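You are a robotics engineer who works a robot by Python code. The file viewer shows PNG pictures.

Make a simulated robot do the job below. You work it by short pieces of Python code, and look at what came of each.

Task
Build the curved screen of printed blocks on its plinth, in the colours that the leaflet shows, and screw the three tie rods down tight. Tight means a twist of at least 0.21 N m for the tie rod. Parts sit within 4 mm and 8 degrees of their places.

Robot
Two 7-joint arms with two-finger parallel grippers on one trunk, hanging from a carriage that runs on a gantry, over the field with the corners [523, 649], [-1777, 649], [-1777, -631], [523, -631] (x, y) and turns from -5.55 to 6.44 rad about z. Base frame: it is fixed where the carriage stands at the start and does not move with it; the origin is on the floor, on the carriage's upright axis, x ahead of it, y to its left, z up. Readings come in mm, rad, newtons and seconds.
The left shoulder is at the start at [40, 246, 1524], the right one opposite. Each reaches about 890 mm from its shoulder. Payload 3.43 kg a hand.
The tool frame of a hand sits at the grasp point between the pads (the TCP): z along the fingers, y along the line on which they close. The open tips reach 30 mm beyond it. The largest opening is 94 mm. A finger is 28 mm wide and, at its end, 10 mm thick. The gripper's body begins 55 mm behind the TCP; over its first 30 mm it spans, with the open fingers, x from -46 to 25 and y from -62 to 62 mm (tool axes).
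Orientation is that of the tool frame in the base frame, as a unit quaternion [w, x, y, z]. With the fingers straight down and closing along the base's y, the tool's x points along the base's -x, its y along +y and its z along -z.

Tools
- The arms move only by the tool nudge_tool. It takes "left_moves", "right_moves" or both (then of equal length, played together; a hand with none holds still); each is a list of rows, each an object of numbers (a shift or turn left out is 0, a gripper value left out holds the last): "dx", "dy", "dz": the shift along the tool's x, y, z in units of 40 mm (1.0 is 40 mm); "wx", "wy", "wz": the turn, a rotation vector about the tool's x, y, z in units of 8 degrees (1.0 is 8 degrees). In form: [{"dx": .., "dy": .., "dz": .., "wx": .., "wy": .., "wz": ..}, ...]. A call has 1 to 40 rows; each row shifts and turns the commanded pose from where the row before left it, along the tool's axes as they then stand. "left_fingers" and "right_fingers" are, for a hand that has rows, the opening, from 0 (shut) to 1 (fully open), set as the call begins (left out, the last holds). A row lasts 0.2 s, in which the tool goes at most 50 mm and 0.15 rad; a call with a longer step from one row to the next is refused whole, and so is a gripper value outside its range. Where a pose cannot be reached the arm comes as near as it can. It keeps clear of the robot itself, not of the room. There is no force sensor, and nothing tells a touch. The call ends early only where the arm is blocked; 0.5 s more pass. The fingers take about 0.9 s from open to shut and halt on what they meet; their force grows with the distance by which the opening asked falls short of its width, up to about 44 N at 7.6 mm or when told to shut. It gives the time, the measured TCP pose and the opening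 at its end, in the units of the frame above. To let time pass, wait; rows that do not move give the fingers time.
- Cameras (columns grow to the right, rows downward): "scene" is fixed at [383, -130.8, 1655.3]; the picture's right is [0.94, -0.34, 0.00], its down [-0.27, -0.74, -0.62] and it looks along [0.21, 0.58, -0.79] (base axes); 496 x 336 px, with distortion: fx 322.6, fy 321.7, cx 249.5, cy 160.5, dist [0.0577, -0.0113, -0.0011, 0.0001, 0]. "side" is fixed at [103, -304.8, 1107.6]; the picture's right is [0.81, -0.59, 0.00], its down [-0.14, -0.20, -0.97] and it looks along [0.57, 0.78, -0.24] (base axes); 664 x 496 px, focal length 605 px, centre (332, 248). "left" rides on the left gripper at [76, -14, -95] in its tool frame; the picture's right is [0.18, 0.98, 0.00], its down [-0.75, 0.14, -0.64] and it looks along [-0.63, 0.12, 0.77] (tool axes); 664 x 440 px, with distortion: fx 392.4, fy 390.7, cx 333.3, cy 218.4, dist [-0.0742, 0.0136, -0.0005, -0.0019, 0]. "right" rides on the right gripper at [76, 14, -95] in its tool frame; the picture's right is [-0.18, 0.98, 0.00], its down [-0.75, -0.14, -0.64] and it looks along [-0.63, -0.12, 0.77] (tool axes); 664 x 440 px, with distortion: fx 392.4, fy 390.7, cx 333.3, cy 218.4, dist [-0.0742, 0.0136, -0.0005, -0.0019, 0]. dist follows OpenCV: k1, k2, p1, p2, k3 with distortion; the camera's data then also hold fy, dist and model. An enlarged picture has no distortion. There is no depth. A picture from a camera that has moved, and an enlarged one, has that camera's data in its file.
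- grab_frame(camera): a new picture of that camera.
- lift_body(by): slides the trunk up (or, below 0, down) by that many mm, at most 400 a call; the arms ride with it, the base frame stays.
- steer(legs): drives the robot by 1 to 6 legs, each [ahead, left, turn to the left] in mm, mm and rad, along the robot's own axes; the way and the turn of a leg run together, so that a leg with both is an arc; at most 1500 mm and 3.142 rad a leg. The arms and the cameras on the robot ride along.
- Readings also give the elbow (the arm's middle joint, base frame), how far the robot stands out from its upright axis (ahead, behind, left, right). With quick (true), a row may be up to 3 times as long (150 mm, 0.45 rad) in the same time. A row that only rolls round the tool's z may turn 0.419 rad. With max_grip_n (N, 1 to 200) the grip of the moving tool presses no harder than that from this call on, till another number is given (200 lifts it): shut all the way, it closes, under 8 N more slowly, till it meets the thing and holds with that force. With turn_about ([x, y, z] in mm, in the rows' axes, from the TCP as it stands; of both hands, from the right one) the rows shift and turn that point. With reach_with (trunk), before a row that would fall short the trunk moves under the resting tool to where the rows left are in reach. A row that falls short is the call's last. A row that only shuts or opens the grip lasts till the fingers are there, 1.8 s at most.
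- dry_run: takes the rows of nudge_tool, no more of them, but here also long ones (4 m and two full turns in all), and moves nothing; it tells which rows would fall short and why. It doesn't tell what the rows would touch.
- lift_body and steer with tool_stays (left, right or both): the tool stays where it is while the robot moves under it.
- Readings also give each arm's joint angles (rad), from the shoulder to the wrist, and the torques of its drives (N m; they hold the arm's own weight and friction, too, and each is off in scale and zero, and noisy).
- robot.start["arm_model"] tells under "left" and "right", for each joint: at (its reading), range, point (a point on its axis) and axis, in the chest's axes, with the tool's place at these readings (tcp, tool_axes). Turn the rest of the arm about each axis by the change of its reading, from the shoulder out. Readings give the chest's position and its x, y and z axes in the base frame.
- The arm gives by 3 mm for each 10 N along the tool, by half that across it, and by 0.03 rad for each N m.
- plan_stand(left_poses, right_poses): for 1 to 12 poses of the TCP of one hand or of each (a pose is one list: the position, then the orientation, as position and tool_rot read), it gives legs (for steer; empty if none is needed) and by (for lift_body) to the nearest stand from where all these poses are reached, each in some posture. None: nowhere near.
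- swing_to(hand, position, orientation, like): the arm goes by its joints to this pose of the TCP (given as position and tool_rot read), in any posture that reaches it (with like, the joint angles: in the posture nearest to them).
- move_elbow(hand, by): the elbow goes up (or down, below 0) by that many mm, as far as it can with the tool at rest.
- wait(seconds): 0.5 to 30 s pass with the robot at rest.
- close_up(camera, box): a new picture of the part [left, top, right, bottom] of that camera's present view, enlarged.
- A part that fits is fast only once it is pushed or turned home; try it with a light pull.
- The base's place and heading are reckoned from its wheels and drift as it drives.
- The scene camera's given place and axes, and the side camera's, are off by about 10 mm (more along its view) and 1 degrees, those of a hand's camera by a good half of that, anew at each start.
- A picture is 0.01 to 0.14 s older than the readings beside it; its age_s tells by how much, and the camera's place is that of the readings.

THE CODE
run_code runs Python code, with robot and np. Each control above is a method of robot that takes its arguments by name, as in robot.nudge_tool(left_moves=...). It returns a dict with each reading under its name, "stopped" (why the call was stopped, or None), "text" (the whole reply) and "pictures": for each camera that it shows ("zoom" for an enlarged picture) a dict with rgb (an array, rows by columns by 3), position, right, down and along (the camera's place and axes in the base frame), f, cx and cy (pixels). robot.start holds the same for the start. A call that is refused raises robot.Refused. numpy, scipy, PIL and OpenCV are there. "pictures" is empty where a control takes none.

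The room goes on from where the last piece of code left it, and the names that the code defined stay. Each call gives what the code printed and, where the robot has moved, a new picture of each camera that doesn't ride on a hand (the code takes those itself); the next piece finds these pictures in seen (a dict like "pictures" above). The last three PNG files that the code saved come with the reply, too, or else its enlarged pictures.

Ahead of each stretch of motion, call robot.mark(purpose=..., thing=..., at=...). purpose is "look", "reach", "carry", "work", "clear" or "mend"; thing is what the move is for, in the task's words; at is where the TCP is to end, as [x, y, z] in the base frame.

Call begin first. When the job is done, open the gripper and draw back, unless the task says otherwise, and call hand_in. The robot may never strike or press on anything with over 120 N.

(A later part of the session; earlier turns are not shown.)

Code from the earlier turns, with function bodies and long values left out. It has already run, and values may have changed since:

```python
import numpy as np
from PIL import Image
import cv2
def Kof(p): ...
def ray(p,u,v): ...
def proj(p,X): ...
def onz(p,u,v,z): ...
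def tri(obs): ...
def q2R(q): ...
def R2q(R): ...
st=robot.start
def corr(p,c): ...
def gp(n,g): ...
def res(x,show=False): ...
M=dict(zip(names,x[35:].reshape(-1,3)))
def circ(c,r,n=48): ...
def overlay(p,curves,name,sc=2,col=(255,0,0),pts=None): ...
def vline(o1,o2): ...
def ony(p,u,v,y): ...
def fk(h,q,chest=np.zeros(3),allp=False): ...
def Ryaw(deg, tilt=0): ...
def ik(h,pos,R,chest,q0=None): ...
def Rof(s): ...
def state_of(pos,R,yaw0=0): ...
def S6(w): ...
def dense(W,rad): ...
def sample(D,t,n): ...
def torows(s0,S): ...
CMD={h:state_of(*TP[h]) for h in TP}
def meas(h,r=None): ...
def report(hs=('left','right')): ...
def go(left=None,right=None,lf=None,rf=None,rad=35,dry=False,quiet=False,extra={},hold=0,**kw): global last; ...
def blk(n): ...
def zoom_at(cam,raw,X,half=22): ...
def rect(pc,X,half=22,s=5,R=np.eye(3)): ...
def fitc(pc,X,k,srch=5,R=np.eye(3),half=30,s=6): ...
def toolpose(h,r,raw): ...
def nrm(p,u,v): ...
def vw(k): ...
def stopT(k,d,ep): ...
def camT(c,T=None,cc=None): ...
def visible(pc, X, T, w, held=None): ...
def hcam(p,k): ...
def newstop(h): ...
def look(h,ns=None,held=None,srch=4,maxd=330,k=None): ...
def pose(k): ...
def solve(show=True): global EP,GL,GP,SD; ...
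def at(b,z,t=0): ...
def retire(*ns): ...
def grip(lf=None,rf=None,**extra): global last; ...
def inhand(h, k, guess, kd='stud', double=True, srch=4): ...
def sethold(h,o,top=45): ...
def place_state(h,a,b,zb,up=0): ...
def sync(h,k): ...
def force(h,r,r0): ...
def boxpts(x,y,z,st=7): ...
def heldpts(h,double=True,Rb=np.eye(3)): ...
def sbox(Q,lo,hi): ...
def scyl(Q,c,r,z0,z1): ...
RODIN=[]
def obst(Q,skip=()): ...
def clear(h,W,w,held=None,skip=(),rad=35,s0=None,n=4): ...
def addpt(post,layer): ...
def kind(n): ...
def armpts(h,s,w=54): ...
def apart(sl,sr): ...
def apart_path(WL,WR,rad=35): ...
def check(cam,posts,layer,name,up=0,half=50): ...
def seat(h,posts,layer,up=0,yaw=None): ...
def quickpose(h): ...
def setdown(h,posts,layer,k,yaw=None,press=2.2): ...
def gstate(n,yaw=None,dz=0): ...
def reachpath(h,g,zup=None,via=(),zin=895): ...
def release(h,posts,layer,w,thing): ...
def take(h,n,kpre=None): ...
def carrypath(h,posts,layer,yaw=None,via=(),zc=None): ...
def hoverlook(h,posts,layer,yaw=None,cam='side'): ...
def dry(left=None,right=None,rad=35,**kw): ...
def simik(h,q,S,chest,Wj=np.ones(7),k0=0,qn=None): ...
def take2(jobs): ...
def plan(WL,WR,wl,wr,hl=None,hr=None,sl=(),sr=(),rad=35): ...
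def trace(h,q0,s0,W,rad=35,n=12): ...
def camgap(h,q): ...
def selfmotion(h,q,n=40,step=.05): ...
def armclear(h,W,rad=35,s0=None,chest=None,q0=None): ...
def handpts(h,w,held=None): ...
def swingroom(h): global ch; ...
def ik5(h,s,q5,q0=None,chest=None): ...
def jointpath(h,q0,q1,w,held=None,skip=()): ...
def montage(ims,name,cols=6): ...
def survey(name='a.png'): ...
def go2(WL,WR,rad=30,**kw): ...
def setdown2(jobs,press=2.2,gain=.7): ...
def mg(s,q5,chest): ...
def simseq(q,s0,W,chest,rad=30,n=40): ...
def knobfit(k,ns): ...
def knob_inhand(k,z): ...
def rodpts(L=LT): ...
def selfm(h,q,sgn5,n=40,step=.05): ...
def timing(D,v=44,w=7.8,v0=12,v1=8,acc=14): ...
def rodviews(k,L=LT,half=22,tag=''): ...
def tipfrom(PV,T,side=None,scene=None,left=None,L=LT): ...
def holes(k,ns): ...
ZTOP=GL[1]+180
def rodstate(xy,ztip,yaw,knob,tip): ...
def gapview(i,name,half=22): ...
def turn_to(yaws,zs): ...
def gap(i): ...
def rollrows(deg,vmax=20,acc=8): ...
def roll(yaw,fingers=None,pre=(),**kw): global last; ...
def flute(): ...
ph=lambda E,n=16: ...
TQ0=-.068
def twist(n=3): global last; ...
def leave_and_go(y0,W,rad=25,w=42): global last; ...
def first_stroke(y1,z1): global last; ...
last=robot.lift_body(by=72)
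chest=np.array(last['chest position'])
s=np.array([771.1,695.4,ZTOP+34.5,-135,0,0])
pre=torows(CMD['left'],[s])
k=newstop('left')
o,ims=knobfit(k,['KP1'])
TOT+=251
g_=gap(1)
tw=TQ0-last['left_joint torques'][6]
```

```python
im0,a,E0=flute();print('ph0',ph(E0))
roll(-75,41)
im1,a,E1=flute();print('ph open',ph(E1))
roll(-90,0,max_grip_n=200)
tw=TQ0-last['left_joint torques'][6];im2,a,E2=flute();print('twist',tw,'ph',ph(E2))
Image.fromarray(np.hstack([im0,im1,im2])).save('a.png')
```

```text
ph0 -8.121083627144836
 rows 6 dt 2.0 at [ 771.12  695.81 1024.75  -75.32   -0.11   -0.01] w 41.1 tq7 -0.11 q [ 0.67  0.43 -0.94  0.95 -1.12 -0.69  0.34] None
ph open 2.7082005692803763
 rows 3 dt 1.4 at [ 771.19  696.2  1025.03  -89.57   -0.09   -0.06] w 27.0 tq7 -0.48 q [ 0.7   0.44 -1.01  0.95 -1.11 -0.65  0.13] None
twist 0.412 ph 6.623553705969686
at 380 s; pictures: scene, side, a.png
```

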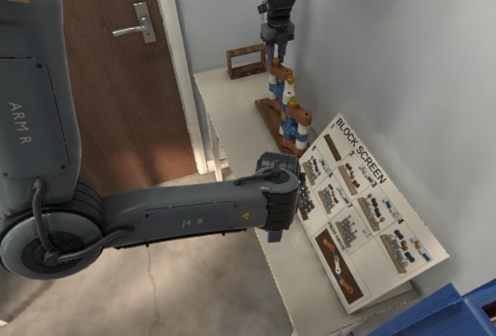

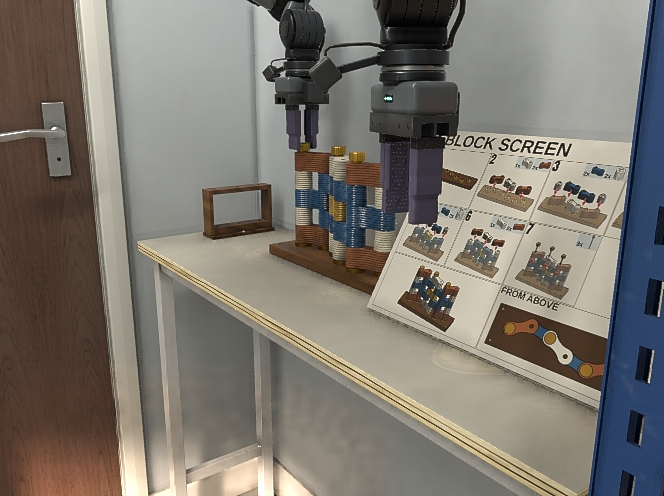

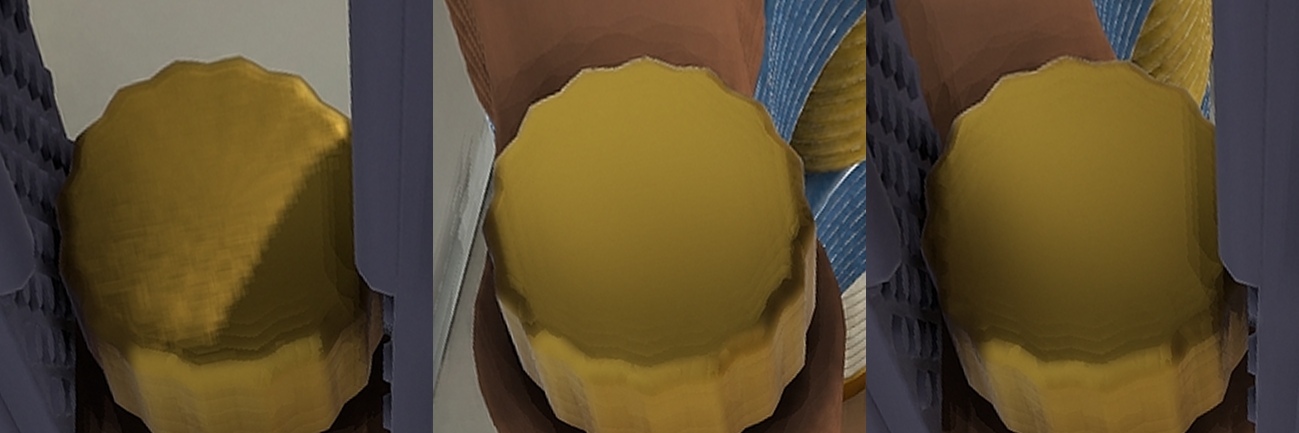

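```python
RODIN.append(1);c=CMD['left'].copy();q0=np.array(last['left_joint angles'])
for W in ([[c[0],c[1],1075,-90,0,0],[640,700,1100,-90,0,0]],[[c[0],c[1],1075,-88,0,0],[640,700,1090,-60,0,0]],[[c[0],c[1],1070,-88,0,0],[620,690,1070,-50,0,0]]):
    q,t=simseq(q0,c,W,chest,rad=25);print(t,np.round(q,2));clear('left',W,60,rad=25,n=5);print(dry(W,rad=25))
swingroom('left')
```

```text
q2 0.45 q4 0.96 q5 -1.42/-1.12 q6 -0.74 q7 0.65 cg 65 elbowy 913 w5x 782 [ 0.47  0.75 -0.91  1.72 -1.42 -0.74  0.65]
 clear left post1 15@0.00, knob1 16@0.00, post2 21@0.00, wall 41@0.00, post3 74@0.00
True
q2 0.45 q4 0.96 q5 -1.43/-1.12 q6 -0.80 q7 1.10 cg 65 elbowy 904 w5x 782 [ 0.39  0.71 -0.82  1.68 -1.43 -0.8   1.1 ]
 clear left post1 15@0.00, knob1 16@0.10, post2 22@0.00, wall 41@0.10, post3 74@0.00
True
q2 0.45 q4 0.96 q5 -1.37/-1.13 q6 -0.86 q7 1.23 cg 64 elbowy 898 w5x 781 [ 0.32  0.69 -0.8   1.68 -1.37 -0.86  1.23]
 clear left post1 15@0.00, knob1 16@0.08, post2 22@0.00, wall 41@0.08, post3 74@0.00
True
 swing room left elbow y 624.0 831.0 wrist x max 782.0 z min 1226.0
at 380 s; pictures: scene, side
```

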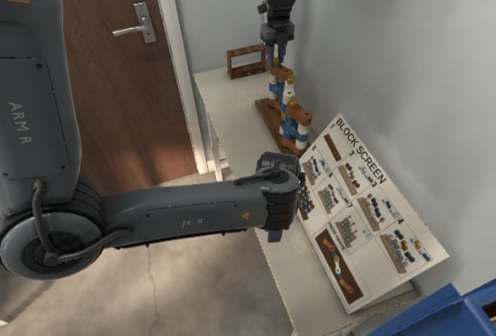

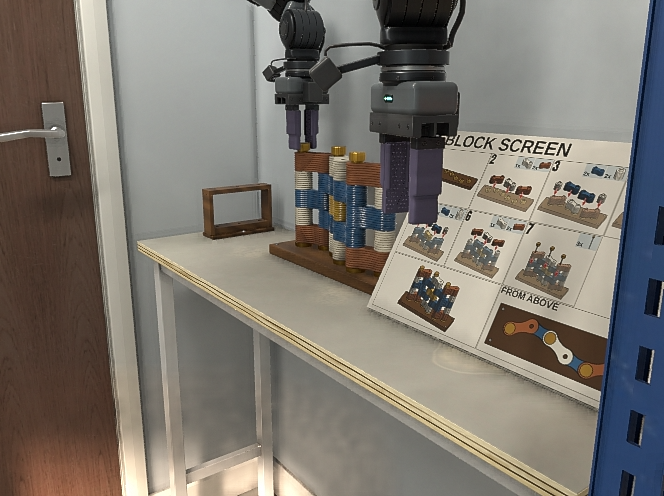

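```python
W=[[c[0],c[1],1070,-88,0,0],[630,670,1066,-55,0,0]]
q,t=simseq(q0,c,W,chest,rad=22);print(t,np.round(q,2));m=clear('left',W,64,rad=22,n=5)
assert m>8 and dry(W,rad=22) and q[4]>-1.38
D=dense([c]+W,22);tt=timing(D);rows=[{'dx':0}]+torows(c,sample(D,tt,int(np.ceil(tt[-1]))))
robot.mark(purpose='clear',thing='tie rod',at=[630.,670.,1066.])
last=robot.nudge_tool(left_moves=rows,left_fingers=64/94);CMD['left']=S6(W[-1]);report(['left']);print(np.round(last['left_joint angles'],2))
survey('a.png');print([gap(i) for i in(1,3,5)])
p=zoom_at('side',st['pictures']['side'],np.array([790,180,930.]),190)
if p is not None:Image.fromarray(p['rgb']).save('b.png')
p=zoom_at('scene',st['pictures']['scene'],np.array([768,570,900.]),170)
if p is not None:Image.fromarray(cv2.resize(p['rgb'],None,fx=2,fy=2,interpolation=cv2.INTER_CUBIC)).save('c.png')
```

```text
q2 0.45 q4 0.96 q5 -1.38/-1.13 q6 -0.87 q7 1.15 cg 64 elbowy 882 w5x 782 [ 0.36  0.63 -0.83  1.63 -1.38 -0.87  1.15]
 clear left post1 17@0.00, knob1 18@0.08, post2 22@0.00, wall 41@0.08, post3 75@0.00
  left at [ 629.1   671.7  1066.1   -55.54    0.15   -0.21] err [-0.9   1.7   0.1  -0.54  0.15 -0.21] w 63.5 tq [12.7   4.29  7.18  6.06 -0.16  0.07 -0.08]
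  t 383.2 chest [275.2, 455.5, 1627.6] stopped None
[ 0.46  0.69 -1.01  1.66 -1.29 -0.79  1.2 ]
[0.0, 0.05, -0.1]
at 383 s; pictures: scene, side, a.png, b.png, c.png
```

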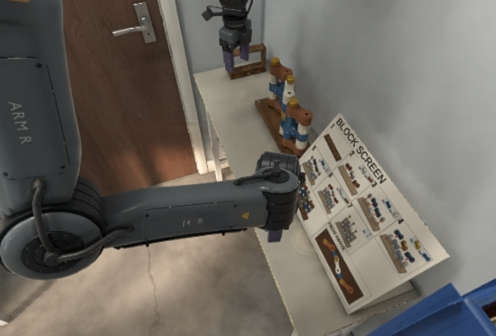

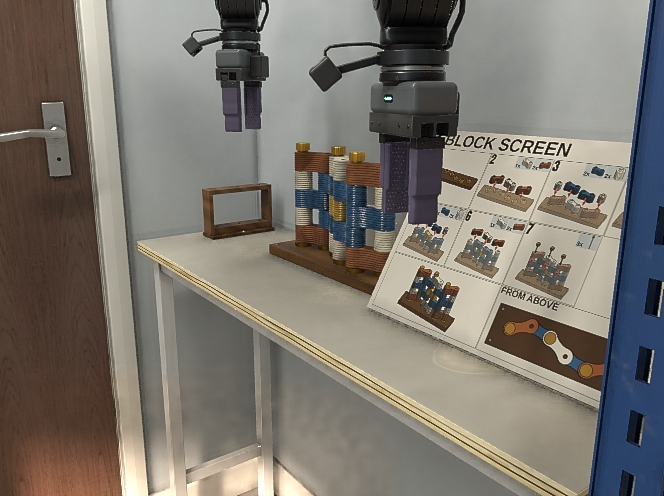

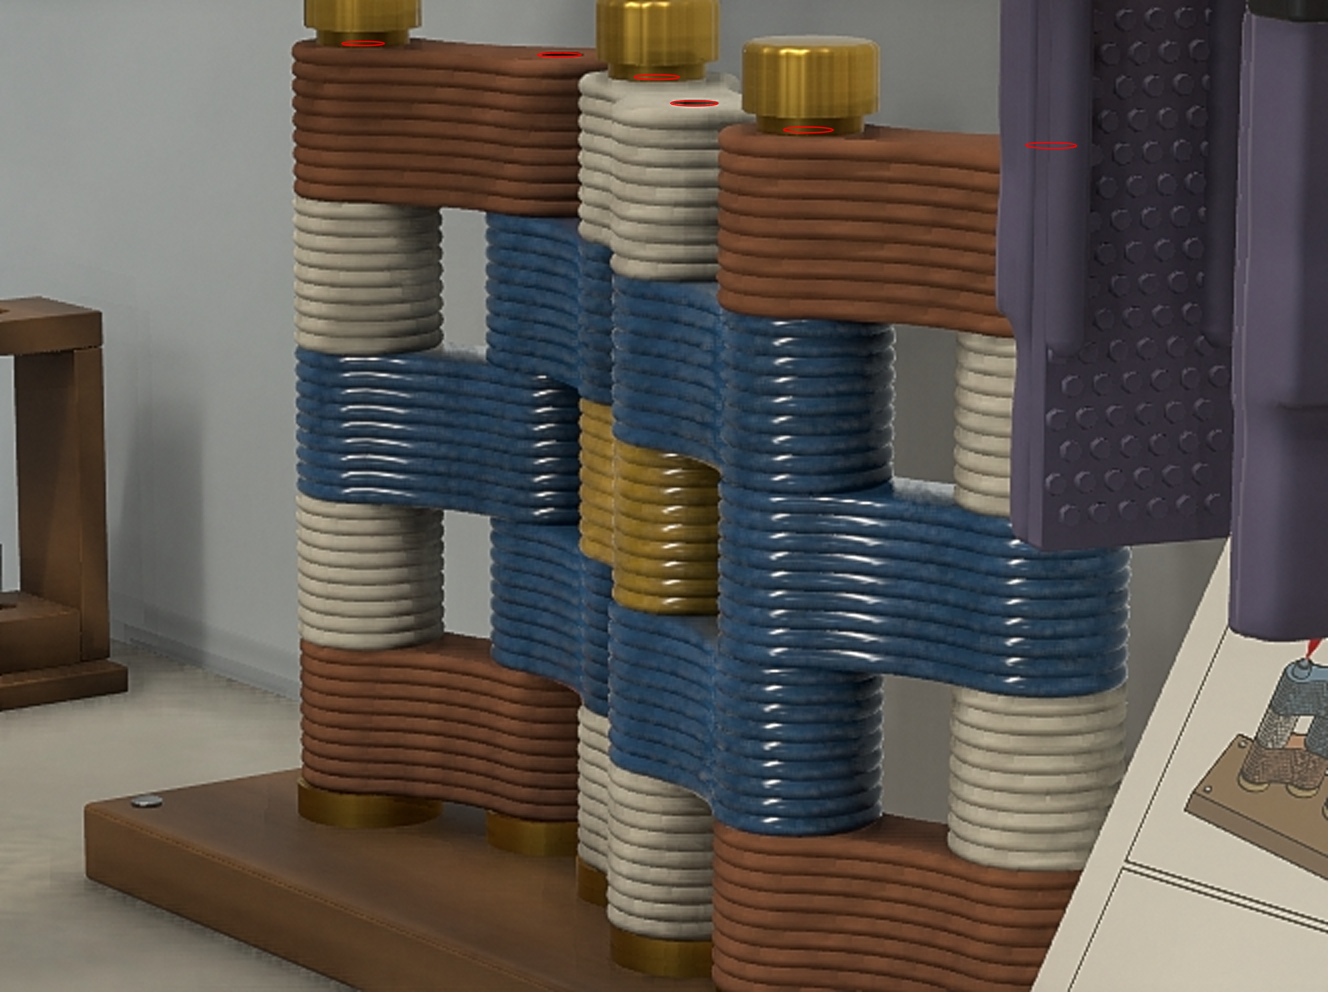

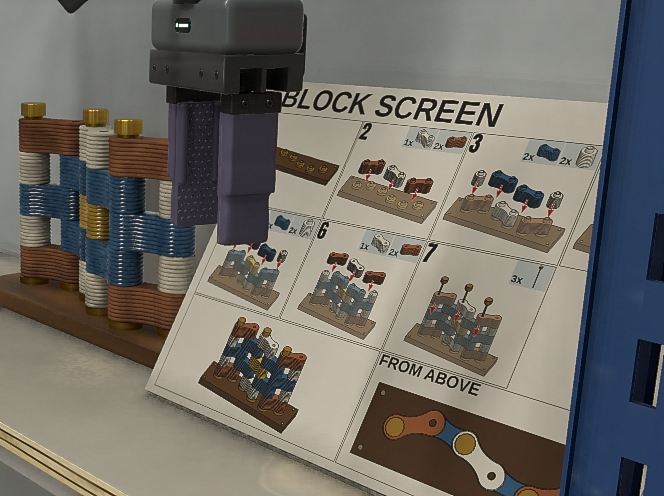

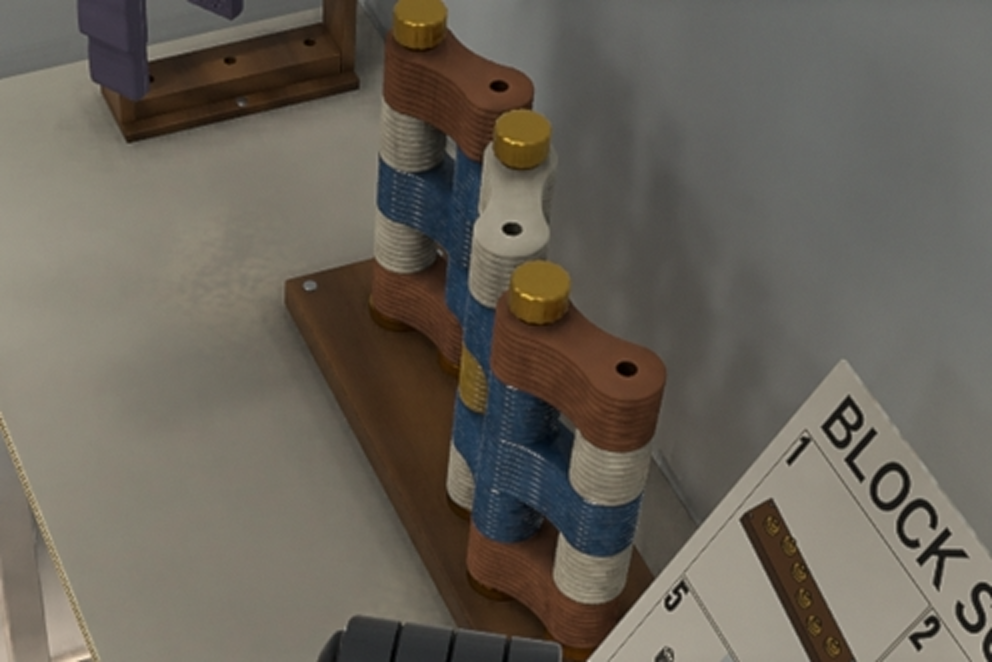

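```python
r=robot.close_up(camera='side',box=[385,255,495,338]);a1=r['pictures']['zoom']['rgb']
r=robot.close_up(camera='scene',box=[300,215,400,320]);a2=r['pictures']['zoom']['rgb']
Image.fromarray(a1).save('a.png');Image.fromarray(a2).save('b.png')
r=robot.grab_frame(camera='left');Image.fromarray(r['pictures']['left']['rgb']).save('c.png')
print(last['left_width'],last['right_width'],last['left_position'],last['right_position'])
```

```text
63.5 49.6 [629.1, 671.7, 1066.1] [537.3, 146.4, 1007.5]
at 383 s; pictures: a.png, b.png, c.png
```

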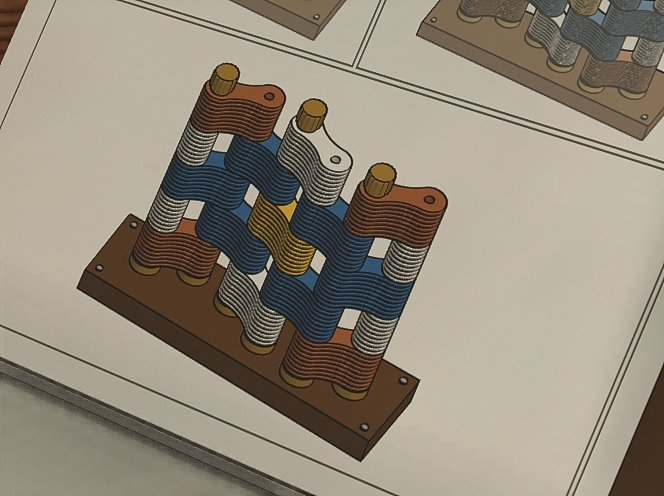

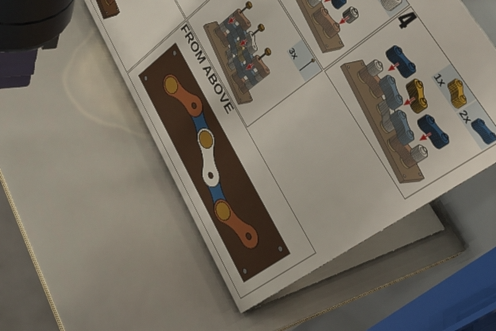

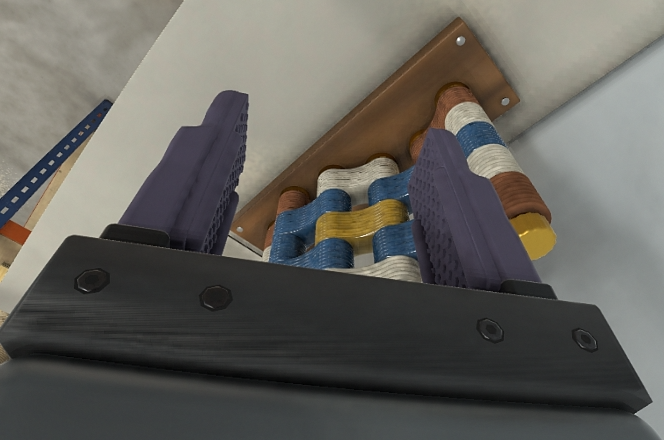

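Request:
hand_in()

```text
Handed in.
```

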